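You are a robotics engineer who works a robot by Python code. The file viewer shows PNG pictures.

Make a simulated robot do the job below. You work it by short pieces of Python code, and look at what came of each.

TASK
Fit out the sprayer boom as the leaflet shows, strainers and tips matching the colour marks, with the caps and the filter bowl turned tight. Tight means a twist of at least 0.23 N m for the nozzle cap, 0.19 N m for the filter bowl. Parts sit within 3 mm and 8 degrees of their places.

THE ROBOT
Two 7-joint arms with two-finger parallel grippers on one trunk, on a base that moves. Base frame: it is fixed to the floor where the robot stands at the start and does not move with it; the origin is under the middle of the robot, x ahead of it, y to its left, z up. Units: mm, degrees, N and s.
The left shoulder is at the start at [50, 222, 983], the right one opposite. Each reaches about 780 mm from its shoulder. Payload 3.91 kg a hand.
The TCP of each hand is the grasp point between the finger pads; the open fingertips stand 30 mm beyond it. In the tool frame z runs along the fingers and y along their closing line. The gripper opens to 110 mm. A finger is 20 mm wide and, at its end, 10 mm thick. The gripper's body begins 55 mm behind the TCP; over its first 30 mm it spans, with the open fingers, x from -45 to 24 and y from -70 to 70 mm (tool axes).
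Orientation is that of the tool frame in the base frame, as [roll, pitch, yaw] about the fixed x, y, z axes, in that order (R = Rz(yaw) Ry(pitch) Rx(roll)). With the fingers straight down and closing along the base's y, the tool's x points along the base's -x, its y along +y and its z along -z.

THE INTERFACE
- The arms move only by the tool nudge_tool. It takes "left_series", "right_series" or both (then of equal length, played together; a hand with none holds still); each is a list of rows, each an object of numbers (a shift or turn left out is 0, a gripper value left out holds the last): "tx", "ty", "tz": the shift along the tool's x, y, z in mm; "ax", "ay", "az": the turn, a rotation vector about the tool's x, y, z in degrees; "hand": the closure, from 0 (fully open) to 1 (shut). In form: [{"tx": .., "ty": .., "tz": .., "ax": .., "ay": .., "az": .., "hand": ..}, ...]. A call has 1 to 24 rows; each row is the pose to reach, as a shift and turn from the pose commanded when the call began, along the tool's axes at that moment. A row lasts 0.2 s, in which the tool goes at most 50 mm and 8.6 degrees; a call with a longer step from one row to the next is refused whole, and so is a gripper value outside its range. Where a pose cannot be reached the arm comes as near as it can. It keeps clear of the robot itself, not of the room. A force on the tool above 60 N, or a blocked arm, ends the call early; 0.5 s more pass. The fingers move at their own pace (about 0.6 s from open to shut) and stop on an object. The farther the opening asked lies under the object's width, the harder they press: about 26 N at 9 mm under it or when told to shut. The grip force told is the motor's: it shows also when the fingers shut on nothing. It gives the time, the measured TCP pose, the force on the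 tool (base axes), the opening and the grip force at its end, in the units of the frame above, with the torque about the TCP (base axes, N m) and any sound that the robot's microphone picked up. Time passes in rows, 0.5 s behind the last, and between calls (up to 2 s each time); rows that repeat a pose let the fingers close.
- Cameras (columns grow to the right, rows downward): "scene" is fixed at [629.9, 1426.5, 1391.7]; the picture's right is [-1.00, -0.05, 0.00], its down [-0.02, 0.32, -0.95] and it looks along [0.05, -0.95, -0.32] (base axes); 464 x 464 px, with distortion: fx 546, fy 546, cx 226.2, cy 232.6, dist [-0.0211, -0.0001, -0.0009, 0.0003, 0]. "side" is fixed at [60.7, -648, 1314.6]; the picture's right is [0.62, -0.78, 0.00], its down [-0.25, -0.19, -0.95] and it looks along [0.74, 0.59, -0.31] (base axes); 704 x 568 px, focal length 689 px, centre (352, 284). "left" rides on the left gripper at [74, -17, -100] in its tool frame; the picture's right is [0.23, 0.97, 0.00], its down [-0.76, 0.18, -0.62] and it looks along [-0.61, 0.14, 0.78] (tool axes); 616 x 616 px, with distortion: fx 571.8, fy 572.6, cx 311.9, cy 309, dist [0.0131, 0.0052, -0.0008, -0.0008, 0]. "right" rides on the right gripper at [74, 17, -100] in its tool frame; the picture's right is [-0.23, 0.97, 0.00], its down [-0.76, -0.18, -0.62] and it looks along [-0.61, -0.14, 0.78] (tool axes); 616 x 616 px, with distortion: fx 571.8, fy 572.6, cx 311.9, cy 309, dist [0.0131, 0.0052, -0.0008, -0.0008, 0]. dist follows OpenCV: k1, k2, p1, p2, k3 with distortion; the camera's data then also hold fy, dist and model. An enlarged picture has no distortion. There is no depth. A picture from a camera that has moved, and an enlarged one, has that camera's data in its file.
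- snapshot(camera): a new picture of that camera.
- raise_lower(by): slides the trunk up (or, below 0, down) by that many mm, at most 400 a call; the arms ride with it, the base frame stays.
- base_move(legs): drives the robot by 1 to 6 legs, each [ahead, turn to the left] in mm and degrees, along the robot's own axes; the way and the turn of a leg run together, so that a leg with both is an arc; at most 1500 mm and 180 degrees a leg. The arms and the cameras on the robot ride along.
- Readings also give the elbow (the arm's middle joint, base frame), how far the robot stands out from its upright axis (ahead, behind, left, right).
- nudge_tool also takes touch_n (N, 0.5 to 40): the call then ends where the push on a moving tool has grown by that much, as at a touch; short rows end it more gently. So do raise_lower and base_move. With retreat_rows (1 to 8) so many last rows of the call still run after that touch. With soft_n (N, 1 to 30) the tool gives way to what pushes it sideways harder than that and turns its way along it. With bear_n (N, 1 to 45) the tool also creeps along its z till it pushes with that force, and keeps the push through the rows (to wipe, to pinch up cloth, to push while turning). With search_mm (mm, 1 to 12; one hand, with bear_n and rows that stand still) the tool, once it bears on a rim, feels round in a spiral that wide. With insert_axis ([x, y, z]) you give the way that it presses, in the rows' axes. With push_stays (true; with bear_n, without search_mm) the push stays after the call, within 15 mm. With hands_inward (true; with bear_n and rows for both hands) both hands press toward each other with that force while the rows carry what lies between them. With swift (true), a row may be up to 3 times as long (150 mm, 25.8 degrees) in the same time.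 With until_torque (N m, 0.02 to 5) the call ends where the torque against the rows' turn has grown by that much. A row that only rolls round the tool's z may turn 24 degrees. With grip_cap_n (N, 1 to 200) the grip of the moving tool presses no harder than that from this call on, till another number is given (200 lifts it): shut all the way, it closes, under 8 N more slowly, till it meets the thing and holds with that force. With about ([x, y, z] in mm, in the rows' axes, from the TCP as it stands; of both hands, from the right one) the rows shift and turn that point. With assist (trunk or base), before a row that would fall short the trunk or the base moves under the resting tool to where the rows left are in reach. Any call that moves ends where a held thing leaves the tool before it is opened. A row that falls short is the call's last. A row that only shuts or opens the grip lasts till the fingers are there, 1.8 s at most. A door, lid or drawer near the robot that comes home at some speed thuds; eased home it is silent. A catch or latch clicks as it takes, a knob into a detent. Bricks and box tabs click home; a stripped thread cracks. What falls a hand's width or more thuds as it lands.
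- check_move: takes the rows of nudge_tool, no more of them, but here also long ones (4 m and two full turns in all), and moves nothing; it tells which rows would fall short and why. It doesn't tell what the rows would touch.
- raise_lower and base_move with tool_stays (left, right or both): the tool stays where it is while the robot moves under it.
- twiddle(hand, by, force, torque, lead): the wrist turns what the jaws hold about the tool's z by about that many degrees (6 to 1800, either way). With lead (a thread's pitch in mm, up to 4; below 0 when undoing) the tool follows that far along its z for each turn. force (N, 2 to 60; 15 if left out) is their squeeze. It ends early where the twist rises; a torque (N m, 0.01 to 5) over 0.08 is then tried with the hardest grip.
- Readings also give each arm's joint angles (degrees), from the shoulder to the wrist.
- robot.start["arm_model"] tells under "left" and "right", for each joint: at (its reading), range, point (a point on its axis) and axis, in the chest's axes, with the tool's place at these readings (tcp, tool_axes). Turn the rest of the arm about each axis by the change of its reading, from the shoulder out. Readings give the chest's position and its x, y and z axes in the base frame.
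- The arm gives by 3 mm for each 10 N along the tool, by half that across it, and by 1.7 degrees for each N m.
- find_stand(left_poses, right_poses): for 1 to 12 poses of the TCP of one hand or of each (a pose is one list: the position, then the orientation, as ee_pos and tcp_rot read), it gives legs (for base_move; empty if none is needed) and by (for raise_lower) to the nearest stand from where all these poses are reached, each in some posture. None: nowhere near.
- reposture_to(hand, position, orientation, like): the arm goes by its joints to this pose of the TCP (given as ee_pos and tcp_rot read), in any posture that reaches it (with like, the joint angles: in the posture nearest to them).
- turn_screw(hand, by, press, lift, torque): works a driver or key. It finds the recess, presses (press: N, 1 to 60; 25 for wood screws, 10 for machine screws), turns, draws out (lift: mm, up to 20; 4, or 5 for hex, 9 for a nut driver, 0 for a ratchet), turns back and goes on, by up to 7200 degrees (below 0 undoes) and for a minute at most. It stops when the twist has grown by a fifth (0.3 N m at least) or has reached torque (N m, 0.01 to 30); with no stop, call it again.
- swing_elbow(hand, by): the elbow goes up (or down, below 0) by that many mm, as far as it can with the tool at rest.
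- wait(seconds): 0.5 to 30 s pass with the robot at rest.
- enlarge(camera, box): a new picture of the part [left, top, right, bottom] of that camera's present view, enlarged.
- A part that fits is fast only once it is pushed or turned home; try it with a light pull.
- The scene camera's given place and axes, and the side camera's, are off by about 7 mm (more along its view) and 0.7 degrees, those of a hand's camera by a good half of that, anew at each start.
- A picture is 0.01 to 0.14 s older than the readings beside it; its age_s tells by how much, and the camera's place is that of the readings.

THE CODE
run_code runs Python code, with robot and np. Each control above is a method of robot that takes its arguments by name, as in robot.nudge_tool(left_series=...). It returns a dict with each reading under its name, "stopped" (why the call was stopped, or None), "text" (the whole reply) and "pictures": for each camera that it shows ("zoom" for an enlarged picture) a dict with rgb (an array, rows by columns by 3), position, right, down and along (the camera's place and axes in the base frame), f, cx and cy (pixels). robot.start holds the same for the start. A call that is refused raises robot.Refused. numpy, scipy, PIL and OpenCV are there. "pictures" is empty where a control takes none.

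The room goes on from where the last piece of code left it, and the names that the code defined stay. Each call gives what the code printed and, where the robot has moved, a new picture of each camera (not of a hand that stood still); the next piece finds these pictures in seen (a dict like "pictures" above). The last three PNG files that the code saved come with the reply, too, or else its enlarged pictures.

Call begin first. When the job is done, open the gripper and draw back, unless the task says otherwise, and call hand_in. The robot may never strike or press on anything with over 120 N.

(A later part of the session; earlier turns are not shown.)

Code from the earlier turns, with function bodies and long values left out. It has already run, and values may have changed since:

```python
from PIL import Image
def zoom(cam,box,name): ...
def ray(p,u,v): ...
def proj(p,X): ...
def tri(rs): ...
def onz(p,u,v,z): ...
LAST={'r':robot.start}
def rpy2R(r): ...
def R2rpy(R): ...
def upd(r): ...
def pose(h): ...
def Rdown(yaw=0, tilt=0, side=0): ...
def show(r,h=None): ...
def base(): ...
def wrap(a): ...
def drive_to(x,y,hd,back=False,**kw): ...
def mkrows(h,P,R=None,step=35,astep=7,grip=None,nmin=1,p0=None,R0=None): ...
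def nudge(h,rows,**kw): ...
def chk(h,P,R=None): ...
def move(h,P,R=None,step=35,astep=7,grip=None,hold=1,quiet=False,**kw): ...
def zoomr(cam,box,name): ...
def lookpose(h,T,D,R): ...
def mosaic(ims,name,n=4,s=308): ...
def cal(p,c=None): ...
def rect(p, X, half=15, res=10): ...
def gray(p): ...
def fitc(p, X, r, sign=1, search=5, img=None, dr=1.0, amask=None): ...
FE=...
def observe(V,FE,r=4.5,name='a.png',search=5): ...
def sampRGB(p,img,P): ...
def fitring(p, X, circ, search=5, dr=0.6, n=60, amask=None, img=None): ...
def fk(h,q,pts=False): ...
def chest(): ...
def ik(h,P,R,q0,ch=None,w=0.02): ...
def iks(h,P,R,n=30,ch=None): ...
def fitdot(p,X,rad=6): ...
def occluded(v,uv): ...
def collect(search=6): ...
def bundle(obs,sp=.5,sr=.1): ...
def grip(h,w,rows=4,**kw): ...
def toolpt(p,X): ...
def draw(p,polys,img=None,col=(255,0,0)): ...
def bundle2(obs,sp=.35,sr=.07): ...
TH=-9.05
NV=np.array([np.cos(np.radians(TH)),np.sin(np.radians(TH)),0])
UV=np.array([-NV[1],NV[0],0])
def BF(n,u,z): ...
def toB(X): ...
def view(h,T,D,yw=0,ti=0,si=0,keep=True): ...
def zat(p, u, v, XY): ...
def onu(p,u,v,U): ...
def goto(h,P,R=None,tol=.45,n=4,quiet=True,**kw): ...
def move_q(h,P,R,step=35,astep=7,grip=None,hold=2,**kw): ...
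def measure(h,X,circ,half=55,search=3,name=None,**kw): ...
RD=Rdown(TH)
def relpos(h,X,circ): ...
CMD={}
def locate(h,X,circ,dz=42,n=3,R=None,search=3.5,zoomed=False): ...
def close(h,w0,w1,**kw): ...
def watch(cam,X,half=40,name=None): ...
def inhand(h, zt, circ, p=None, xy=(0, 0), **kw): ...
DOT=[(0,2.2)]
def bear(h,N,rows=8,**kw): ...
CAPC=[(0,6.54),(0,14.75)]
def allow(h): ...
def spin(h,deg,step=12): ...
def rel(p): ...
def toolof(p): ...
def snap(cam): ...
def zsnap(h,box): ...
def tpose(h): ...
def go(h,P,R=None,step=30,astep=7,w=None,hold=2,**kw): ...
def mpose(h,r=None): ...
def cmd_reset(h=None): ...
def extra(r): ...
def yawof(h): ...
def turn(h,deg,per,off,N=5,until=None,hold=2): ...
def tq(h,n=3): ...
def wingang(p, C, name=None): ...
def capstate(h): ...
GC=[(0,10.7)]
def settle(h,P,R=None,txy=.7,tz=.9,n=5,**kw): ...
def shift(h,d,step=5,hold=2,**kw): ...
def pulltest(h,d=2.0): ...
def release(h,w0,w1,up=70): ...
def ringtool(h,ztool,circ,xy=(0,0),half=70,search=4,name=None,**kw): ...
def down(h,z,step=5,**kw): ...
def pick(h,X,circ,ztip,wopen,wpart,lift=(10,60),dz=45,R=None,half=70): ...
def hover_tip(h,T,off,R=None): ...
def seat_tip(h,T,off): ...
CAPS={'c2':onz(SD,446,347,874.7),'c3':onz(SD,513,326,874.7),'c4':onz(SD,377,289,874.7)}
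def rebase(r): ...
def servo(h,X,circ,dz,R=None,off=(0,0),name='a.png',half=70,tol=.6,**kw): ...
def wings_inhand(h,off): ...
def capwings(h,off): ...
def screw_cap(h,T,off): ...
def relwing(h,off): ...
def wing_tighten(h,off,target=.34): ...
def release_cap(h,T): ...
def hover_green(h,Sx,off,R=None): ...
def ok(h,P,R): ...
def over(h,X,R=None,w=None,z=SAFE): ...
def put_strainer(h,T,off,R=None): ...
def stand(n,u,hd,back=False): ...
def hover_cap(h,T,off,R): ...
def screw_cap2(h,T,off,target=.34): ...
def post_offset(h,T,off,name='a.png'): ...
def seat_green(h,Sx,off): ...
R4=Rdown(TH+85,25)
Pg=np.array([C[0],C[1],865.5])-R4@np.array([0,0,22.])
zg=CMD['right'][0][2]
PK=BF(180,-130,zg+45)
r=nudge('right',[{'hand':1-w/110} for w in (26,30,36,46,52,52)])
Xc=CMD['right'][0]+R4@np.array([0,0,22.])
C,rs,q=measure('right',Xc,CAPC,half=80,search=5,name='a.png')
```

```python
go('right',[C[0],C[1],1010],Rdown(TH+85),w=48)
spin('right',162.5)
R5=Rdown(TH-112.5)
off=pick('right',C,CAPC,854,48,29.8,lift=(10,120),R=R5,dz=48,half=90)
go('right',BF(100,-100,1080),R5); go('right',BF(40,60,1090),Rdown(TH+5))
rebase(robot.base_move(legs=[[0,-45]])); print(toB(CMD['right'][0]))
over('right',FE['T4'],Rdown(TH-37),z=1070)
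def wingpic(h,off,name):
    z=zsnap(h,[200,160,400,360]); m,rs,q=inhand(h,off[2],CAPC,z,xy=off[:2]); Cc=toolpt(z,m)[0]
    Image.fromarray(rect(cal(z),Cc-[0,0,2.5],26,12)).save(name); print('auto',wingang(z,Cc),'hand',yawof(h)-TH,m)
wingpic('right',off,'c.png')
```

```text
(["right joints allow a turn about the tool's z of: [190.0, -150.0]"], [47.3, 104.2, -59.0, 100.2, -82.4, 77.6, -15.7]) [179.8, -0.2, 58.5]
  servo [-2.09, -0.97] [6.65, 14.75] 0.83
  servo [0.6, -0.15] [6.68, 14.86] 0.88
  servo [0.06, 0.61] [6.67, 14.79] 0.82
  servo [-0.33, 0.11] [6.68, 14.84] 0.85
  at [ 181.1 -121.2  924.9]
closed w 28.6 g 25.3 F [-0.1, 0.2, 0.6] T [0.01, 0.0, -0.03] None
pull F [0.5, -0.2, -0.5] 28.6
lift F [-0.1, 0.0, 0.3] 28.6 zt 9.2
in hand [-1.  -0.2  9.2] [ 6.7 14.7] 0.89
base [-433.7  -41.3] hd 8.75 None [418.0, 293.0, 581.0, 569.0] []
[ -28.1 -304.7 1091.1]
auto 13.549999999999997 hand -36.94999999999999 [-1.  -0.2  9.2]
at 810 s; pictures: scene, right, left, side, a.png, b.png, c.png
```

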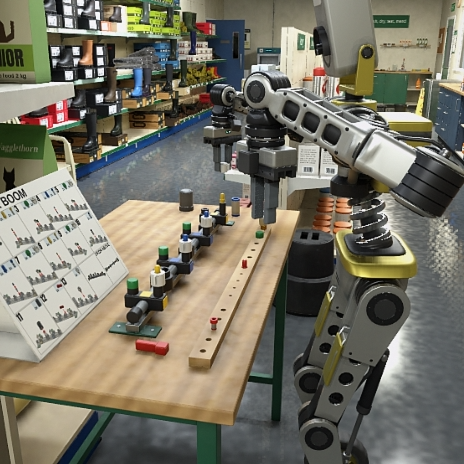

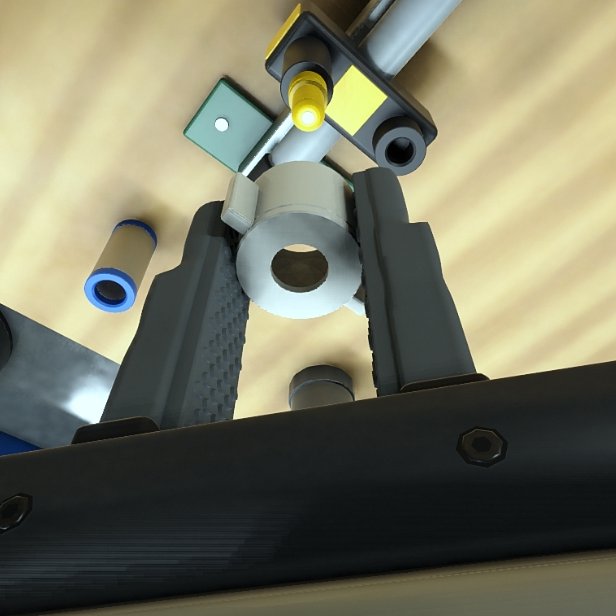

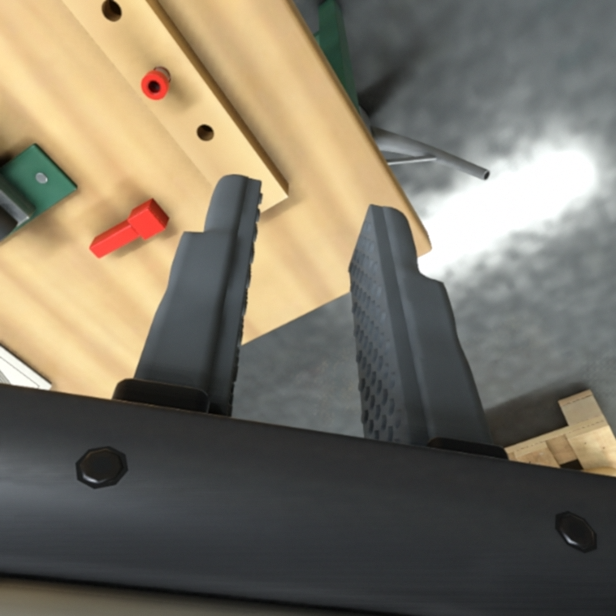

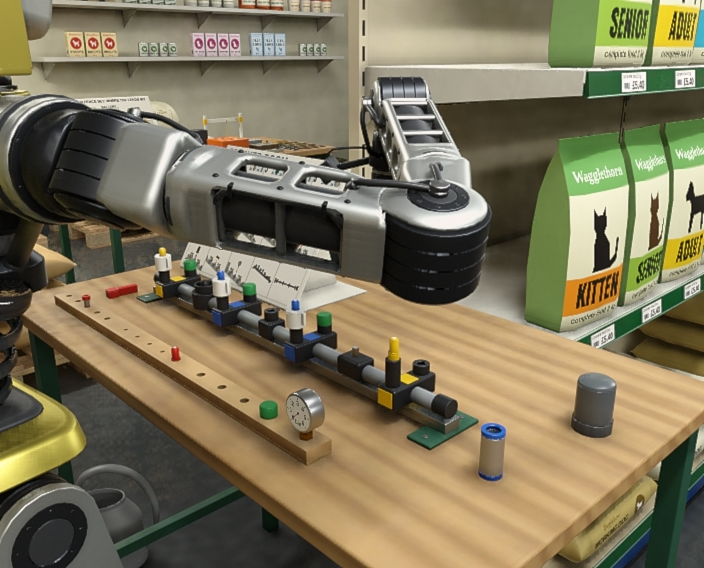

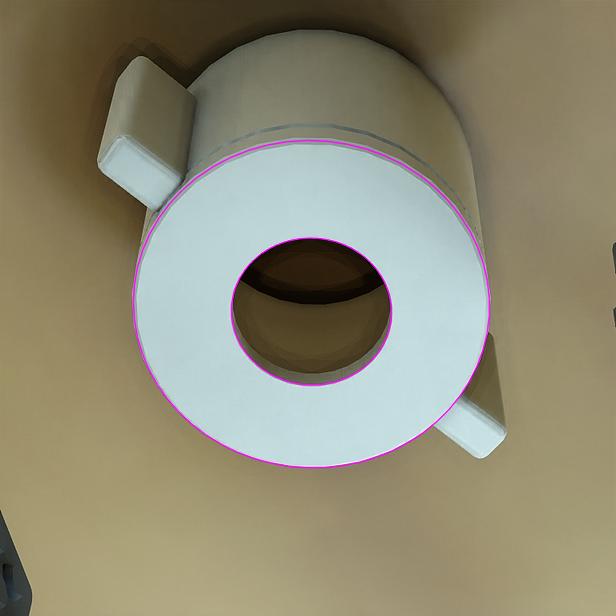

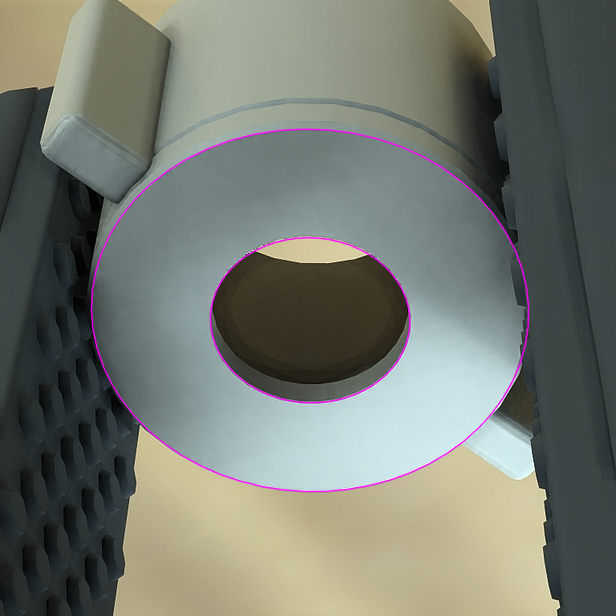

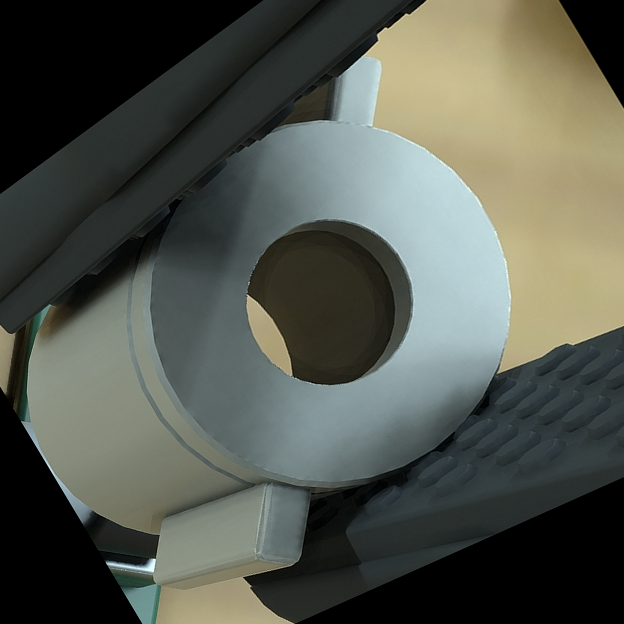

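```python
h='right';T=FE['T4'];TP=T+[0,0,28.5]
servo(h,TP,DOT,off[2]+74,Rdown(TH-36.7),off=off,half=60)
r=down(h,TP[2]+off[2]+30,step=8)
r=down(h,TP[2]+off[2]+6.5,step=4,touch_n=2.5)
m,rs,q=ringtool(h,CMD[h][0][2]-TP[2],DOT,xy=off[:2],half=55,name='a.png',search=3); print('dot in hole',m[:2]-off[:2],rs,q)
p=post_offset(h,T,off,'b.png'); z3=watch('side',T+[0,0,15],35,'c.png'); print(toB(LAST['r']['right_elbow']))
```

```text
servo [-1.11, 2.89] [2.11] 1.0
  servo [-0.46, -0.81] [2.1] 1.0
  servo [-0.63, 0.27] [2.11] 1.0
  servo [0.3, 1.02] [2.11] 1.0
  servo [-0.48, -0.44] [2.1] 1.0
  at [ -25.3 -300.2 1054.8]
dot in hole [-0.4  2.3] [2.1] 0.43333333333333335
[-217.5 -509.7 1147.9]
at 818 s; pictures: scene, right, side, a.png, b.png, c.png
```

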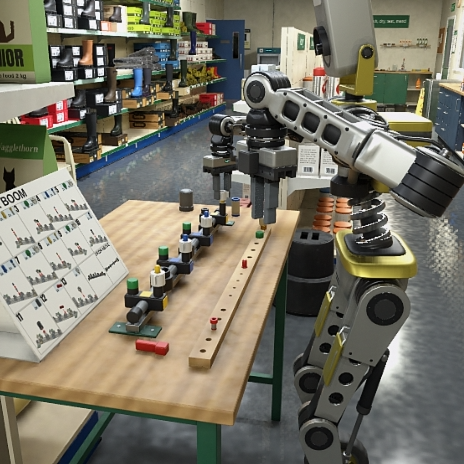

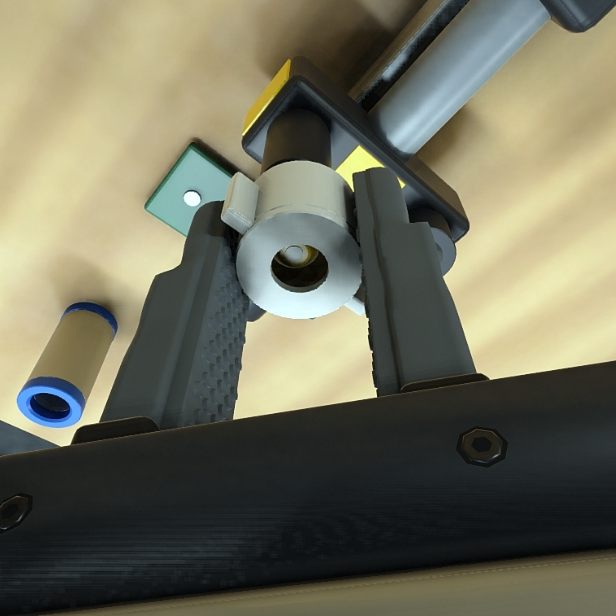

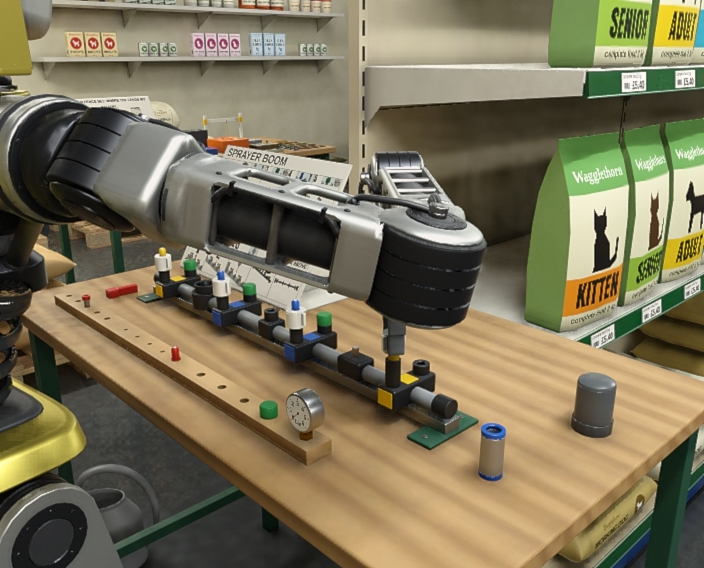

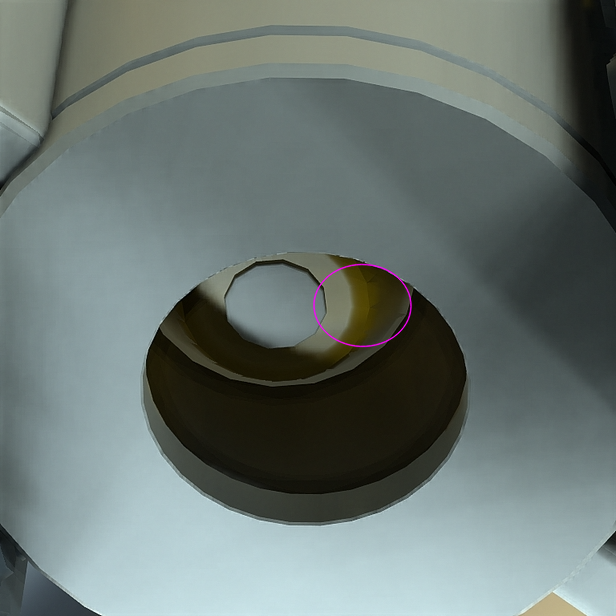

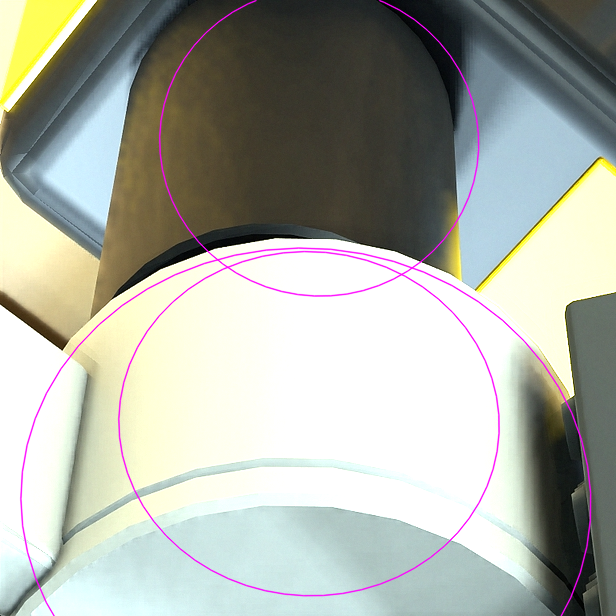

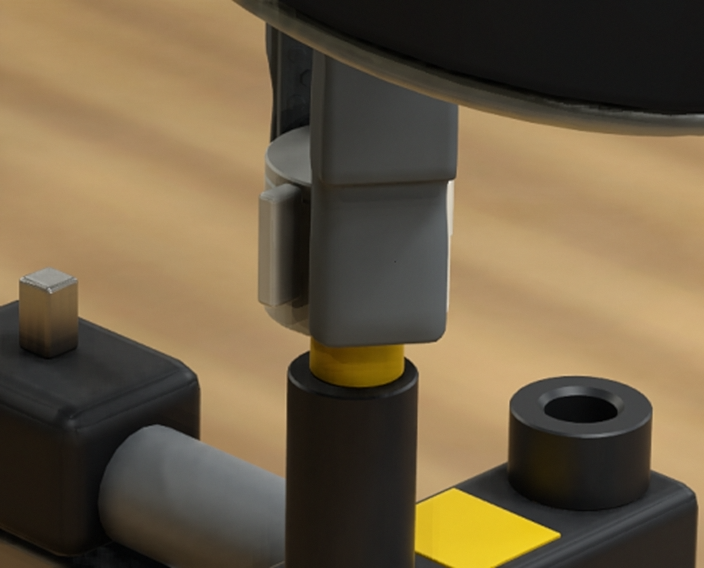

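```python
shift(h,CMD[h][1]@np.array([1.1,-1.4,0]))
m,rs,q=ringtool(h,CMD[h][0][2]-TP[2],DOT,xy=off[:2],half=55,name='a.png',search=1.5); print('dot in hole',m[:2]-off[:2],rs,q)
p=post_offset(h,T,off,'b.png'); z3=watch('side',T+[0,0,15],35,'c.png')
```

```text
dot in hole [-0.9  0.3] [2.1] 0.8166666666666667
at 819 s; pictures: scene, side, a.png, b.png, c.png
```

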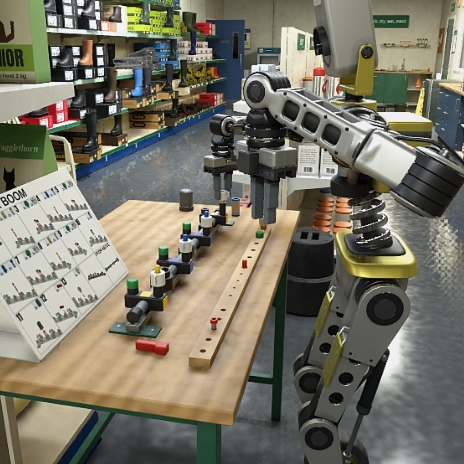

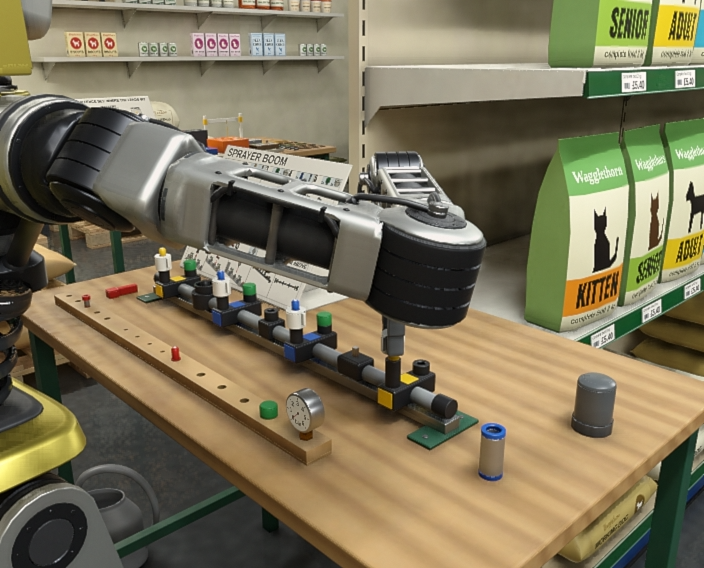

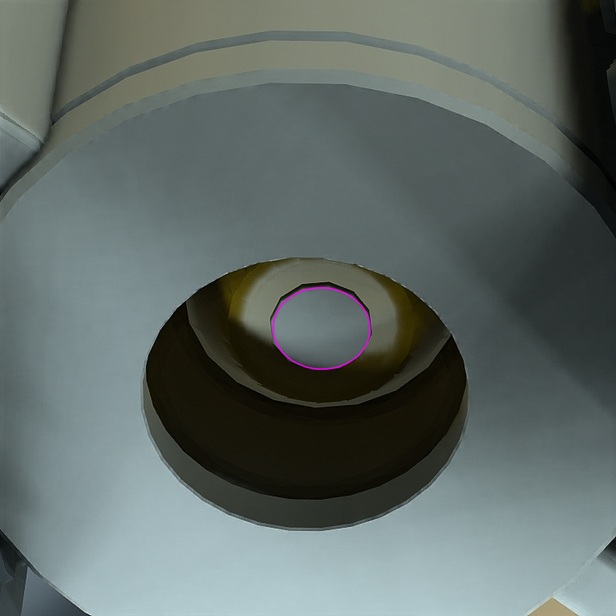

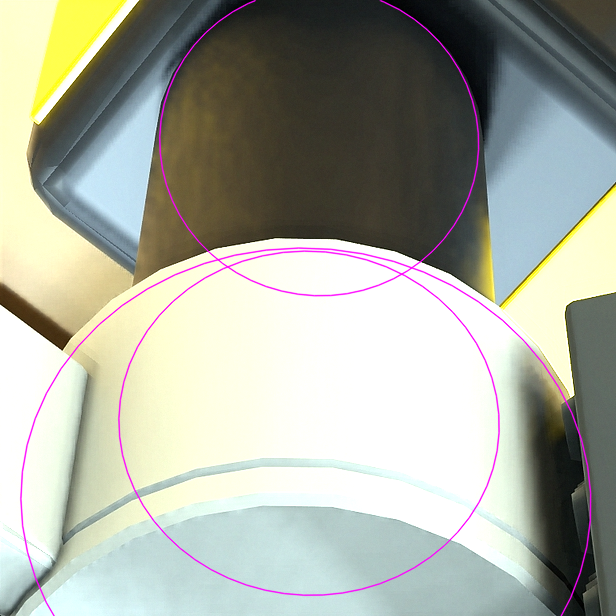

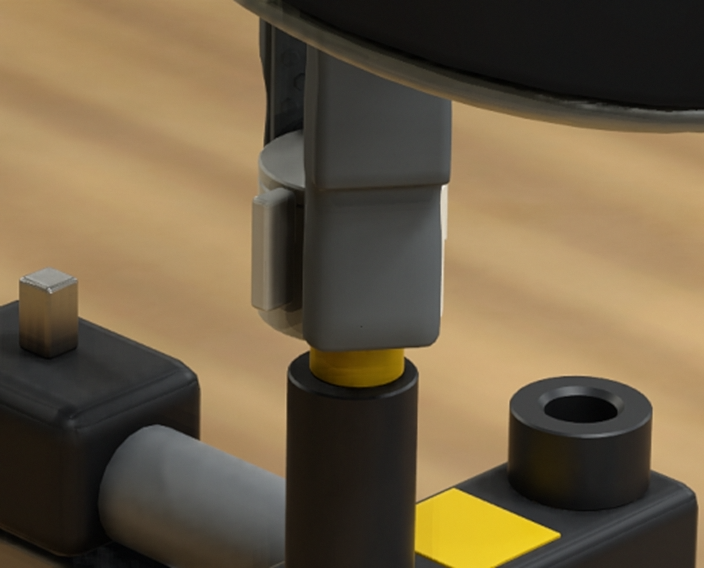

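```python
def screw_cap2(h,T,off,target=.33):
    r=down(h,T[2]+10+off[2],step=2,touch_n=4); z=CMD[h][0][2]-off[2]; print('cap top at',z,r[h+'_wrist_force'])
    if z>957.5: raise RuntimeError('cap stuck high')
    r=bear(h,5,4); y0=yawof(h)
    r=turn(h,65,6,off,until=.2)
    if r['stopped']: raise RuntimeError('early torque')
    r=turn(h,21,2.5,off,N=4,until=.4)
    for i in range(20):
        r=turn(h,1.2,.6,off,N=3,until=.35)
        if r['stopped'] or (r[h+'_torque'][2]>target and wrap(y0-yawof(h))>90): break
    print('hand turned',wrap(y0-yawof(h)),'torque',tq(h,3))
screw_cap2(h,T,off)
z=zsnap('right',[200,130,420,350]); Image.fromarray(z['rgb']).save('a.png'); print(toB(LAST['r']['right_elbow']))
```

```text
STOP stopped in row 12 (right hand): the force on the tool changed by as much as was asked; the commanded pose now lies on the row's line, as far along as the tool got []
cap top at 954.10066136194 [2.6, 2.8, 0.8]
bear 5 moved [0. 0. 0.] z 963.2 F [1.2, 1.8, 4.4] [2.34, 1.82, 4.22] T [0.03, 0.01, 0.04] w 28.6 None []
turned 65.2 z 962.3 F [0.3, 2.8, 3.7] T [0.02, 0.0, 0.05] w 28.6 j7 -27.4 None []
turned 20.8 z 962.0 F [0.0, 2.3, 2.4] T [-0.01, -0.01, 0.14] w 28.6 j7 -6.8 None []
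turned 0.9 z 961.7 F [1.0, 2.1, 2.5] T [-0.05, 0.03, 0.24] w 28.6 j7 -5.8 None []
turned 1.2 z 960.5 F [0.0, 1.9, 3.7] T [-0.04, -0.19, 0.23] w 28.6 j7 -4.4 None []
turned 1.6 z 962.0 F [0.4, 3.3, 3.5] T [-0.01, 0.01, 0.23] w 28.6 j7 -2.9 None []
turned 0.9 z 961.8 F [1.5, 2.9, 1.9] T [-0.06, 0.01, 0.29] w 28.6 j7 -2.0 None []
turned 1.0 z 961.7 F [-0.5, 2.6, 2.9] T [-0.1, -0.01, 0.34] w 28.6 j7 -1.2 None []
hand turned 91.60000000000002 torque [0.31, 0.25, 0.31]
[-221.3 -511.2 1139.3]
at 835 s; pictures: scene, right, side, a.png
```

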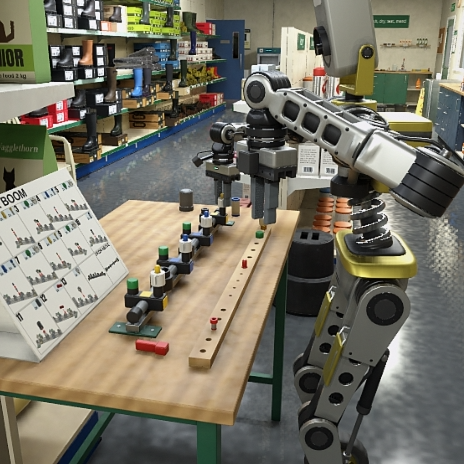

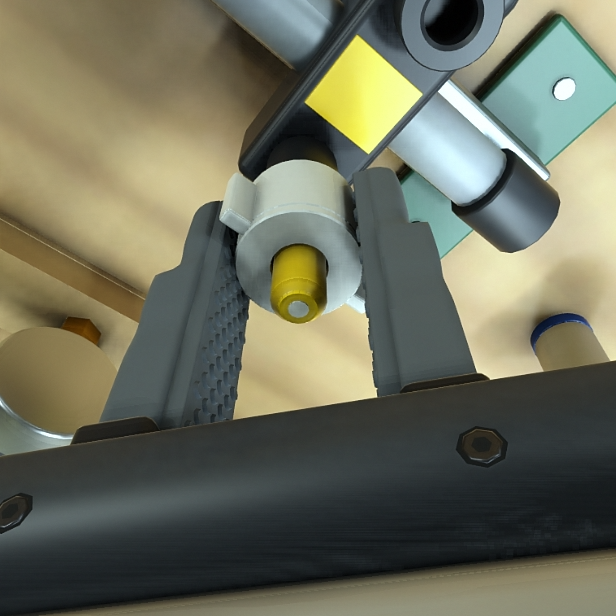

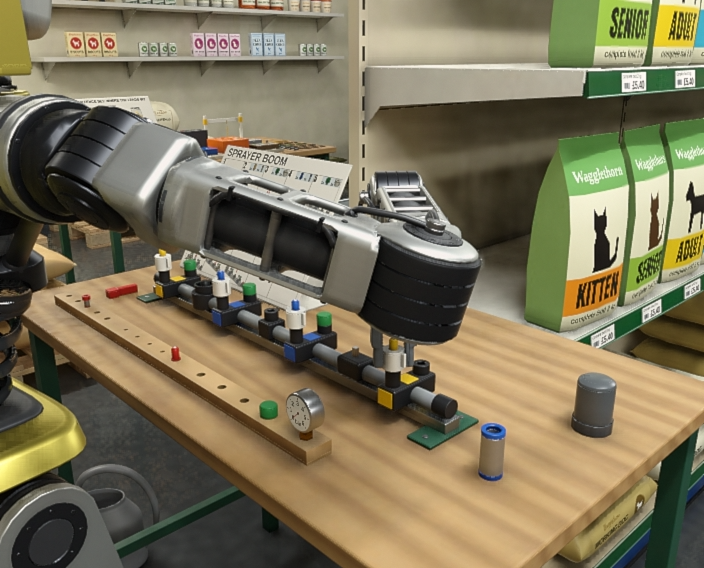

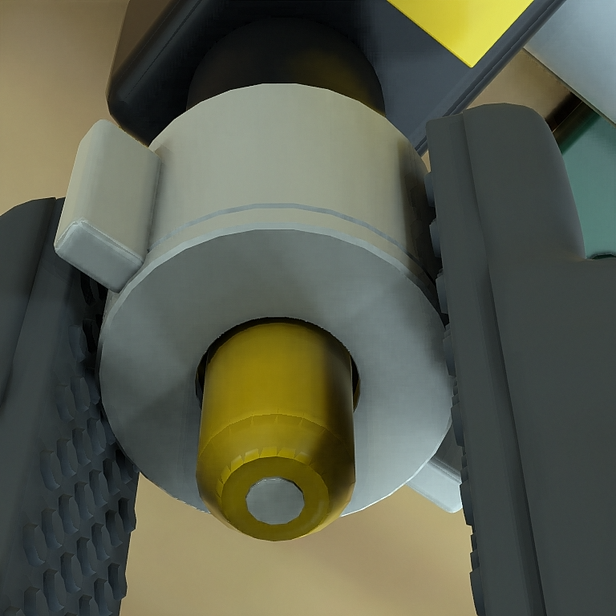

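```python
for i in range(10):
    r=turn(h,1.2,.6,off,N=3,until=.3)
    if r['stopped'] or r[h+'_torque'][2]>.36: break
print(tq(h,3))
release_cap('right',FE['T4'])
go('right',CMD['right'][0]+[0,0,60]); go('right',BF(-40,-280,1075),Rdown(TH-60),w=38); go('right',BF(-40,-280,1075),RD)
rebase(robot.base_move(legs=[[0,-16]]))
X=BF(-160.3,-205.5,883.5); over('right',X,w=38); print(toB(LAST['r']['right_elbow']),LAST['r']['right_joint angles'])
```

```text
turned 1.2 z 962.5 F [-0.5, 1.4, 3.5] T [0.03, -0.02, 0.42] w 28.7 j7 0.1 None []
[0.37, 0.31, 0.31]
final wings -89.94999999999999 [ -27.8 -299.8  952.3] 0.85
base [-436.6  -40.3] hd -7.349999999999998 None [403.0, 293.0, 581.0, 564.0] []
[-210.7 -481.5 1195.2] [83.8, 43.3, -75.3, 135.0, -85.9, 100.6, -95.8]
at 851 s; pictures: scene, right, left, side, b.png, c.png
```

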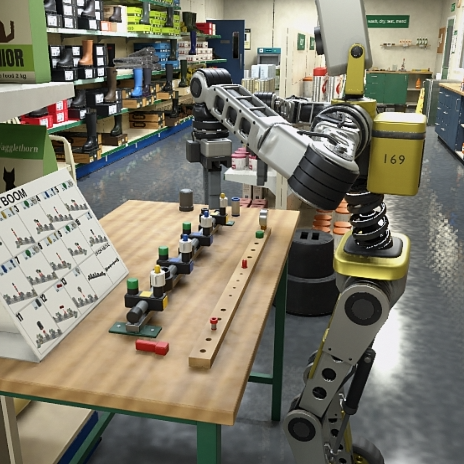

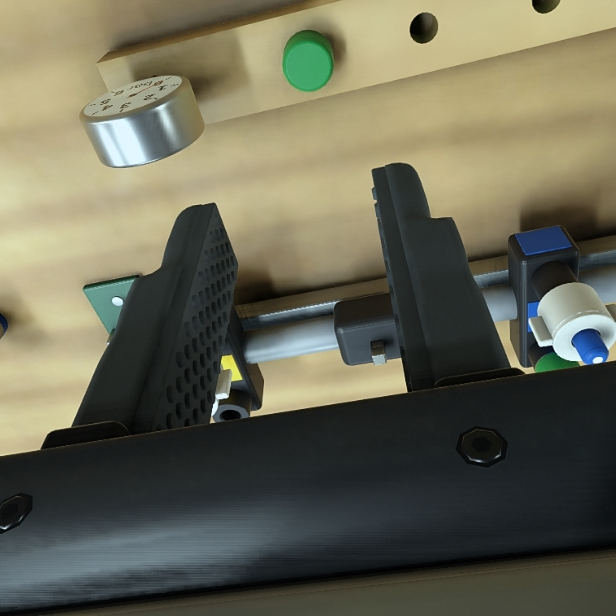

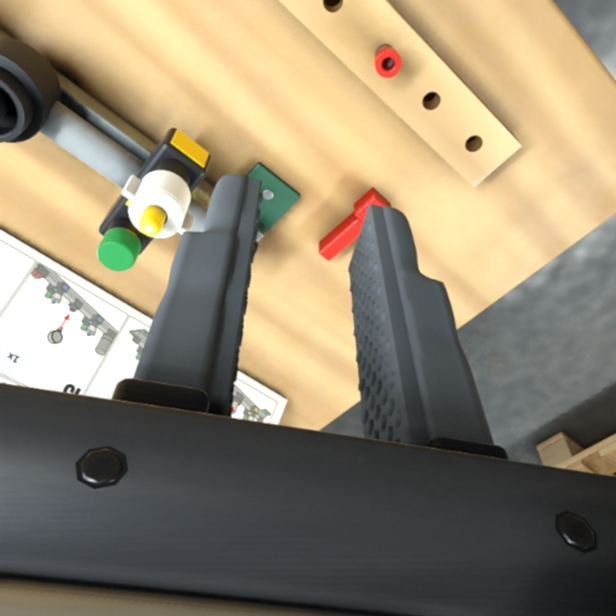

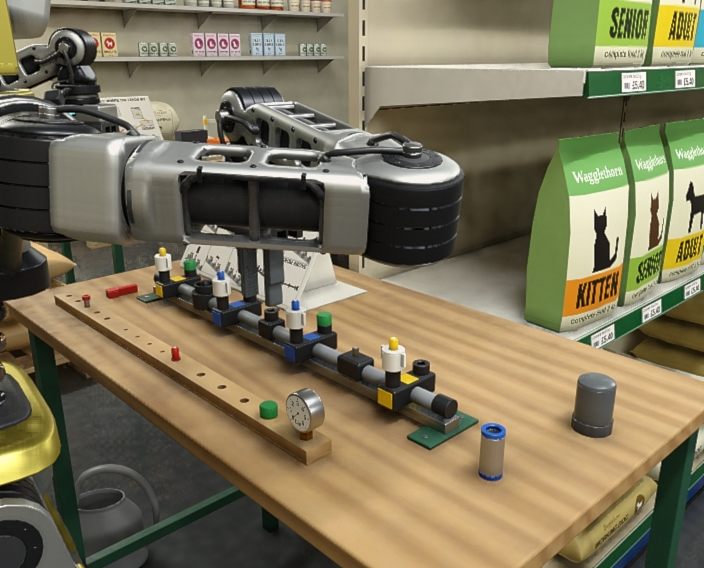

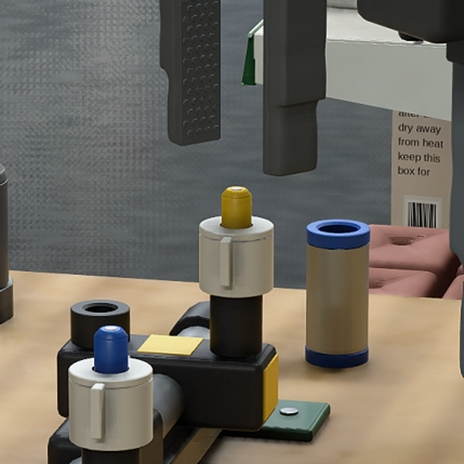

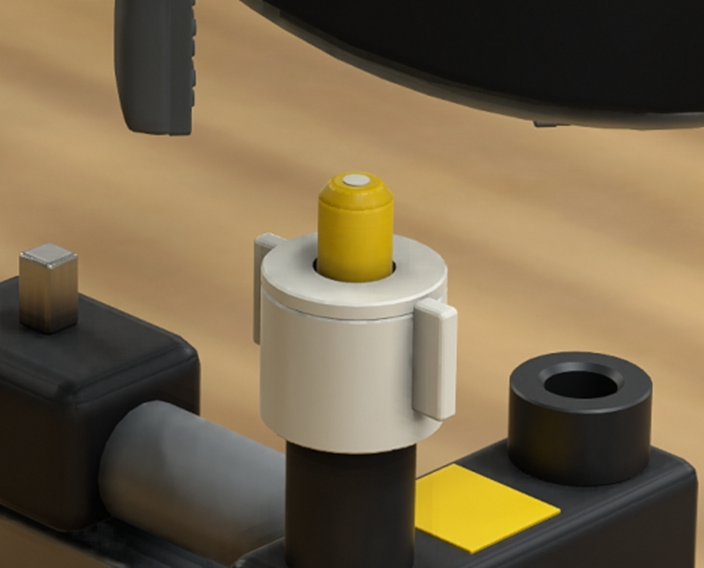

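```python
off=pick('right',X,GC,873,36,24,lift=(16,120),dz=48)
off=off+[1.2,0,-.7]
hover_green('right',FE['S4'],off)
```

```text
servo [-1.73, 0.44] [10.89] 0.65
  servo [0.6, -0.31] [10.93] 0.63
  servo [0.52, -0.34] [10.9] 0.58
  servo [-0.32, -0.24] [10.96] 0.67
  at [-158.7 -205.6  933.3]
closed w 22.6 g 24.9 F [0.2, 4.6, 1.4] T [0.1, 0.01, 0.02] None
pull F [-0.3, 0.0, 0.6] 22.6
lift F [0.0, -0.1, -0.3] 22.6 zt 19.5
in hand [ 0.4 -0.3 19.5] [10.7] 0.52
  servo [-0.77, 0.69] [7.27, 11.66] 0.91
  servo [0.01, 0.4] [7.29, 11.67] 0.93
  at [  29.2 -300.  1010.4]
at 870 s; pictures: scene, right, side, a.png, b.png, c.png
```

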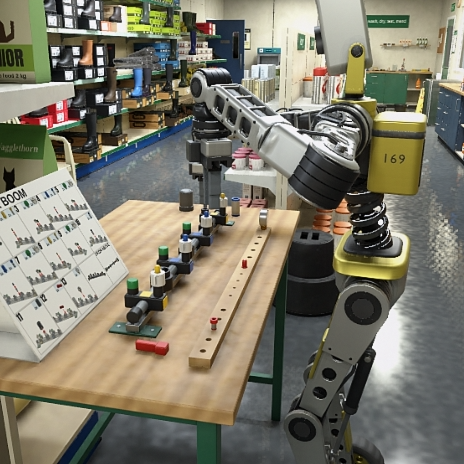

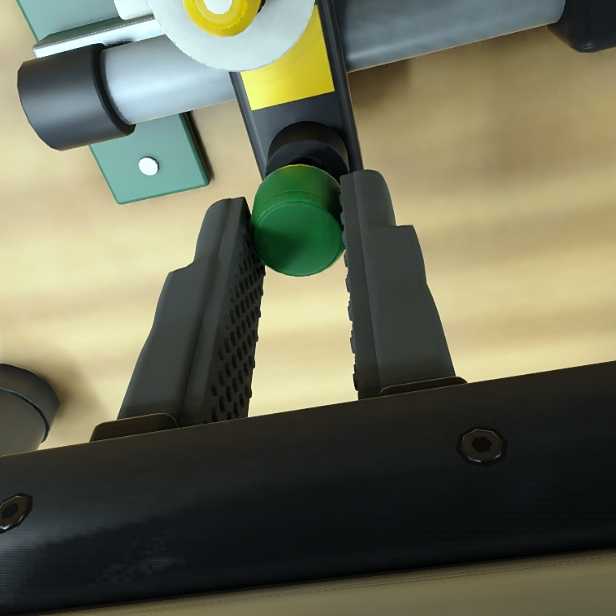

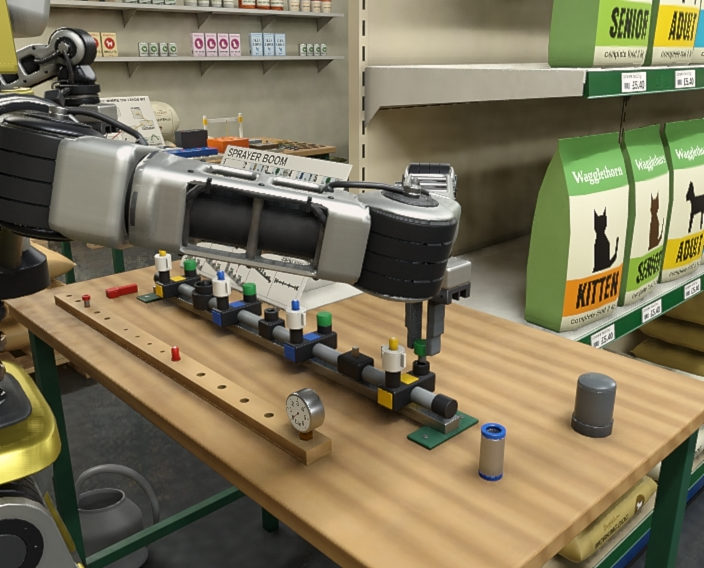

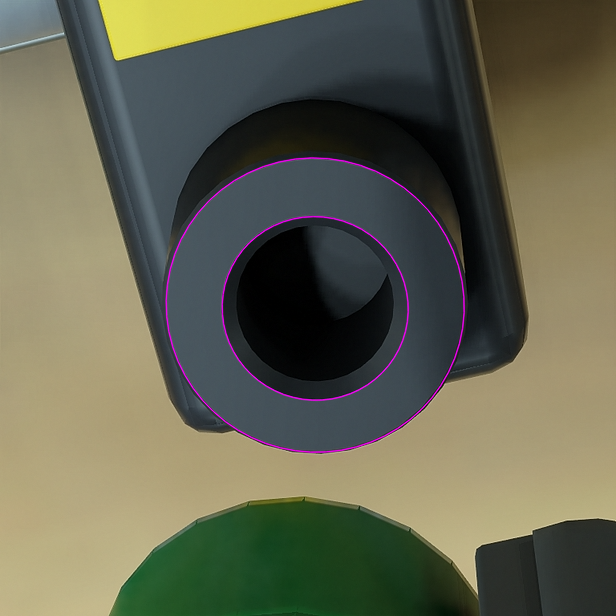

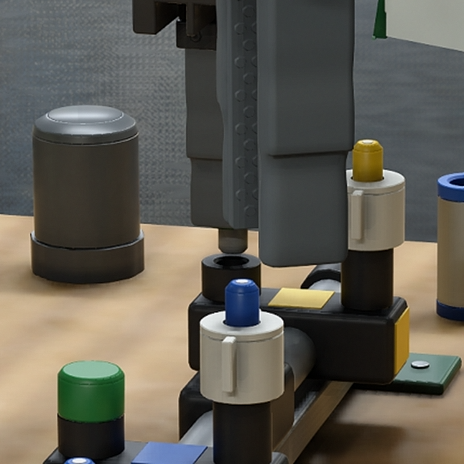

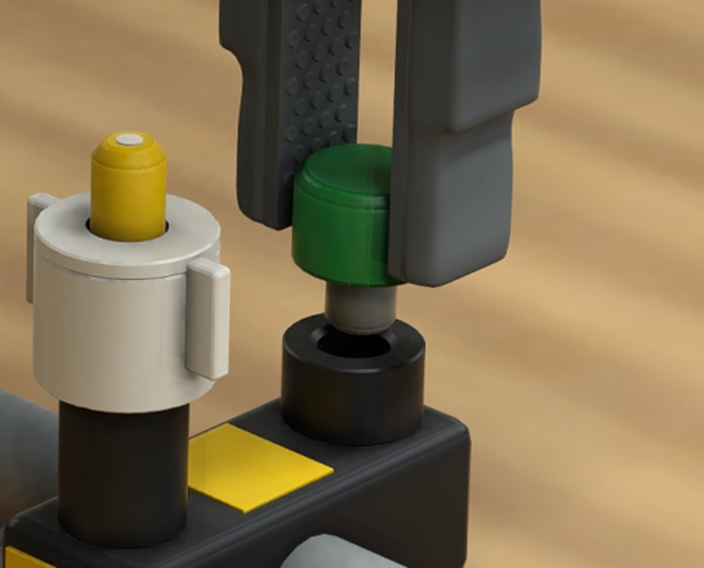

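```python
shift('right',.6*NV+1.8*UV)
watch('side',FE['S4']+[0,0,10],35,'a.png')
seat_green('right',FE['S4'],off)
```

```text
bear 8 moved [-1.5 -0.5 -9.3] z 955.0 F [-1.6, -2.3, 7.3] [-0.37, -1.63, 3.56] T [-0.07, 0.05, 0.01] w 22.6 None []
bear 15 moved [ 1.4 -0.8 -5.9] z 949.1 F [-2.4, -1.3, 15.2] [-2.26, -1.82, 10.59] T [-0.11, 0.2, 0.01] w 22.6 None ['heard: snap']
top z 931.5950891379105 expected 930.4
pull Fz -2.3 after 9.0 mm, z 930.0516665426907 []
bear 10 moved [-0.1  0.1  0. ] z 949.0 F [-4.6, -1.8, 9.4] [-3.98, -1.96, 9.4] T [-0.14, 0.15, 0.03] w 22.5 None []
at 884 s; pictures: scene, right, side, a.png, b.png, c.png
```

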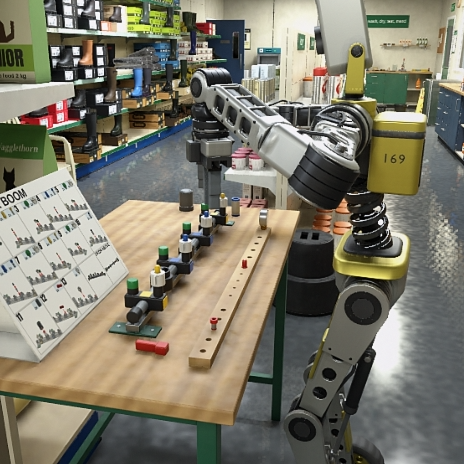

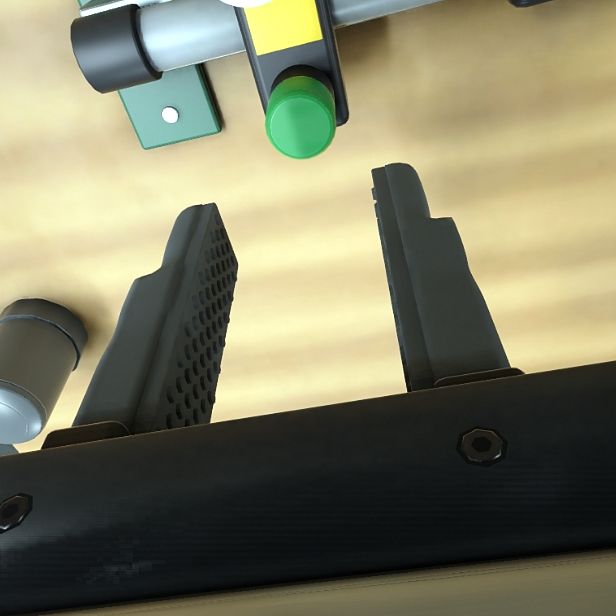

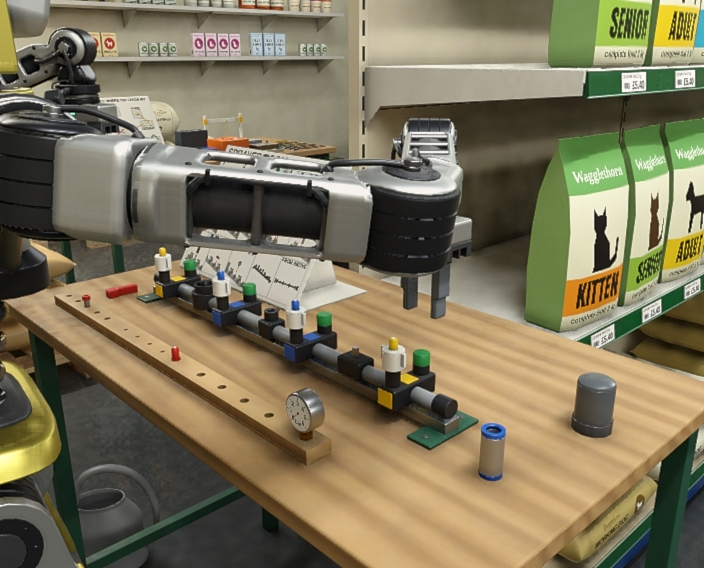

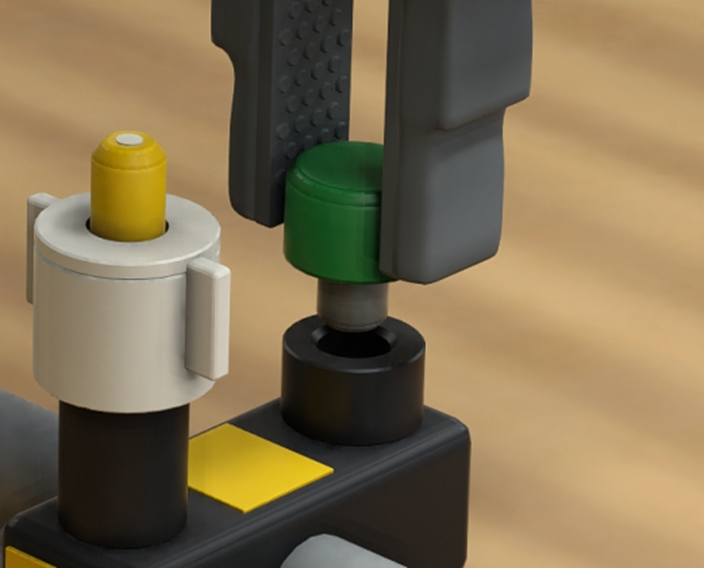

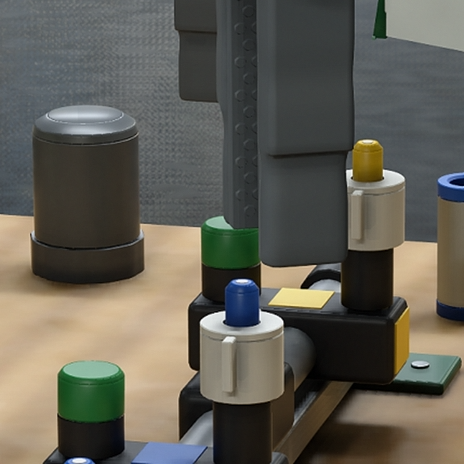

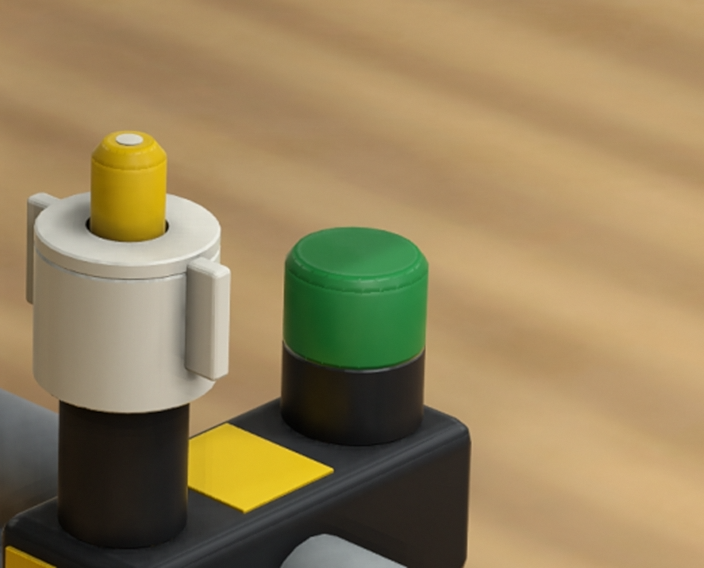

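```python
go('left',BF(-260,330,1135),Rdown(TH+30))
za=zsnap('side',[455,410,530,490]); zb=zsnap('side',[555,360,635,445]); zc_=zsnap('scene',[170,175,250,235])
for z_,n in ((za,'a'),(zb,'b'),(zc_,'c')): Image.fromarray(z_['rgb']).save(n+'.png')
```

```text
STOP None ['left hand out of reach, approached as far as the arm can: row 4 (row 4: joint 4 at its end (1 is at the shoulder); short by 10.0 mm and 0.0 degrees)']
at 886 s; pictures: scene, left, side, a.png, b.png, c.png
```

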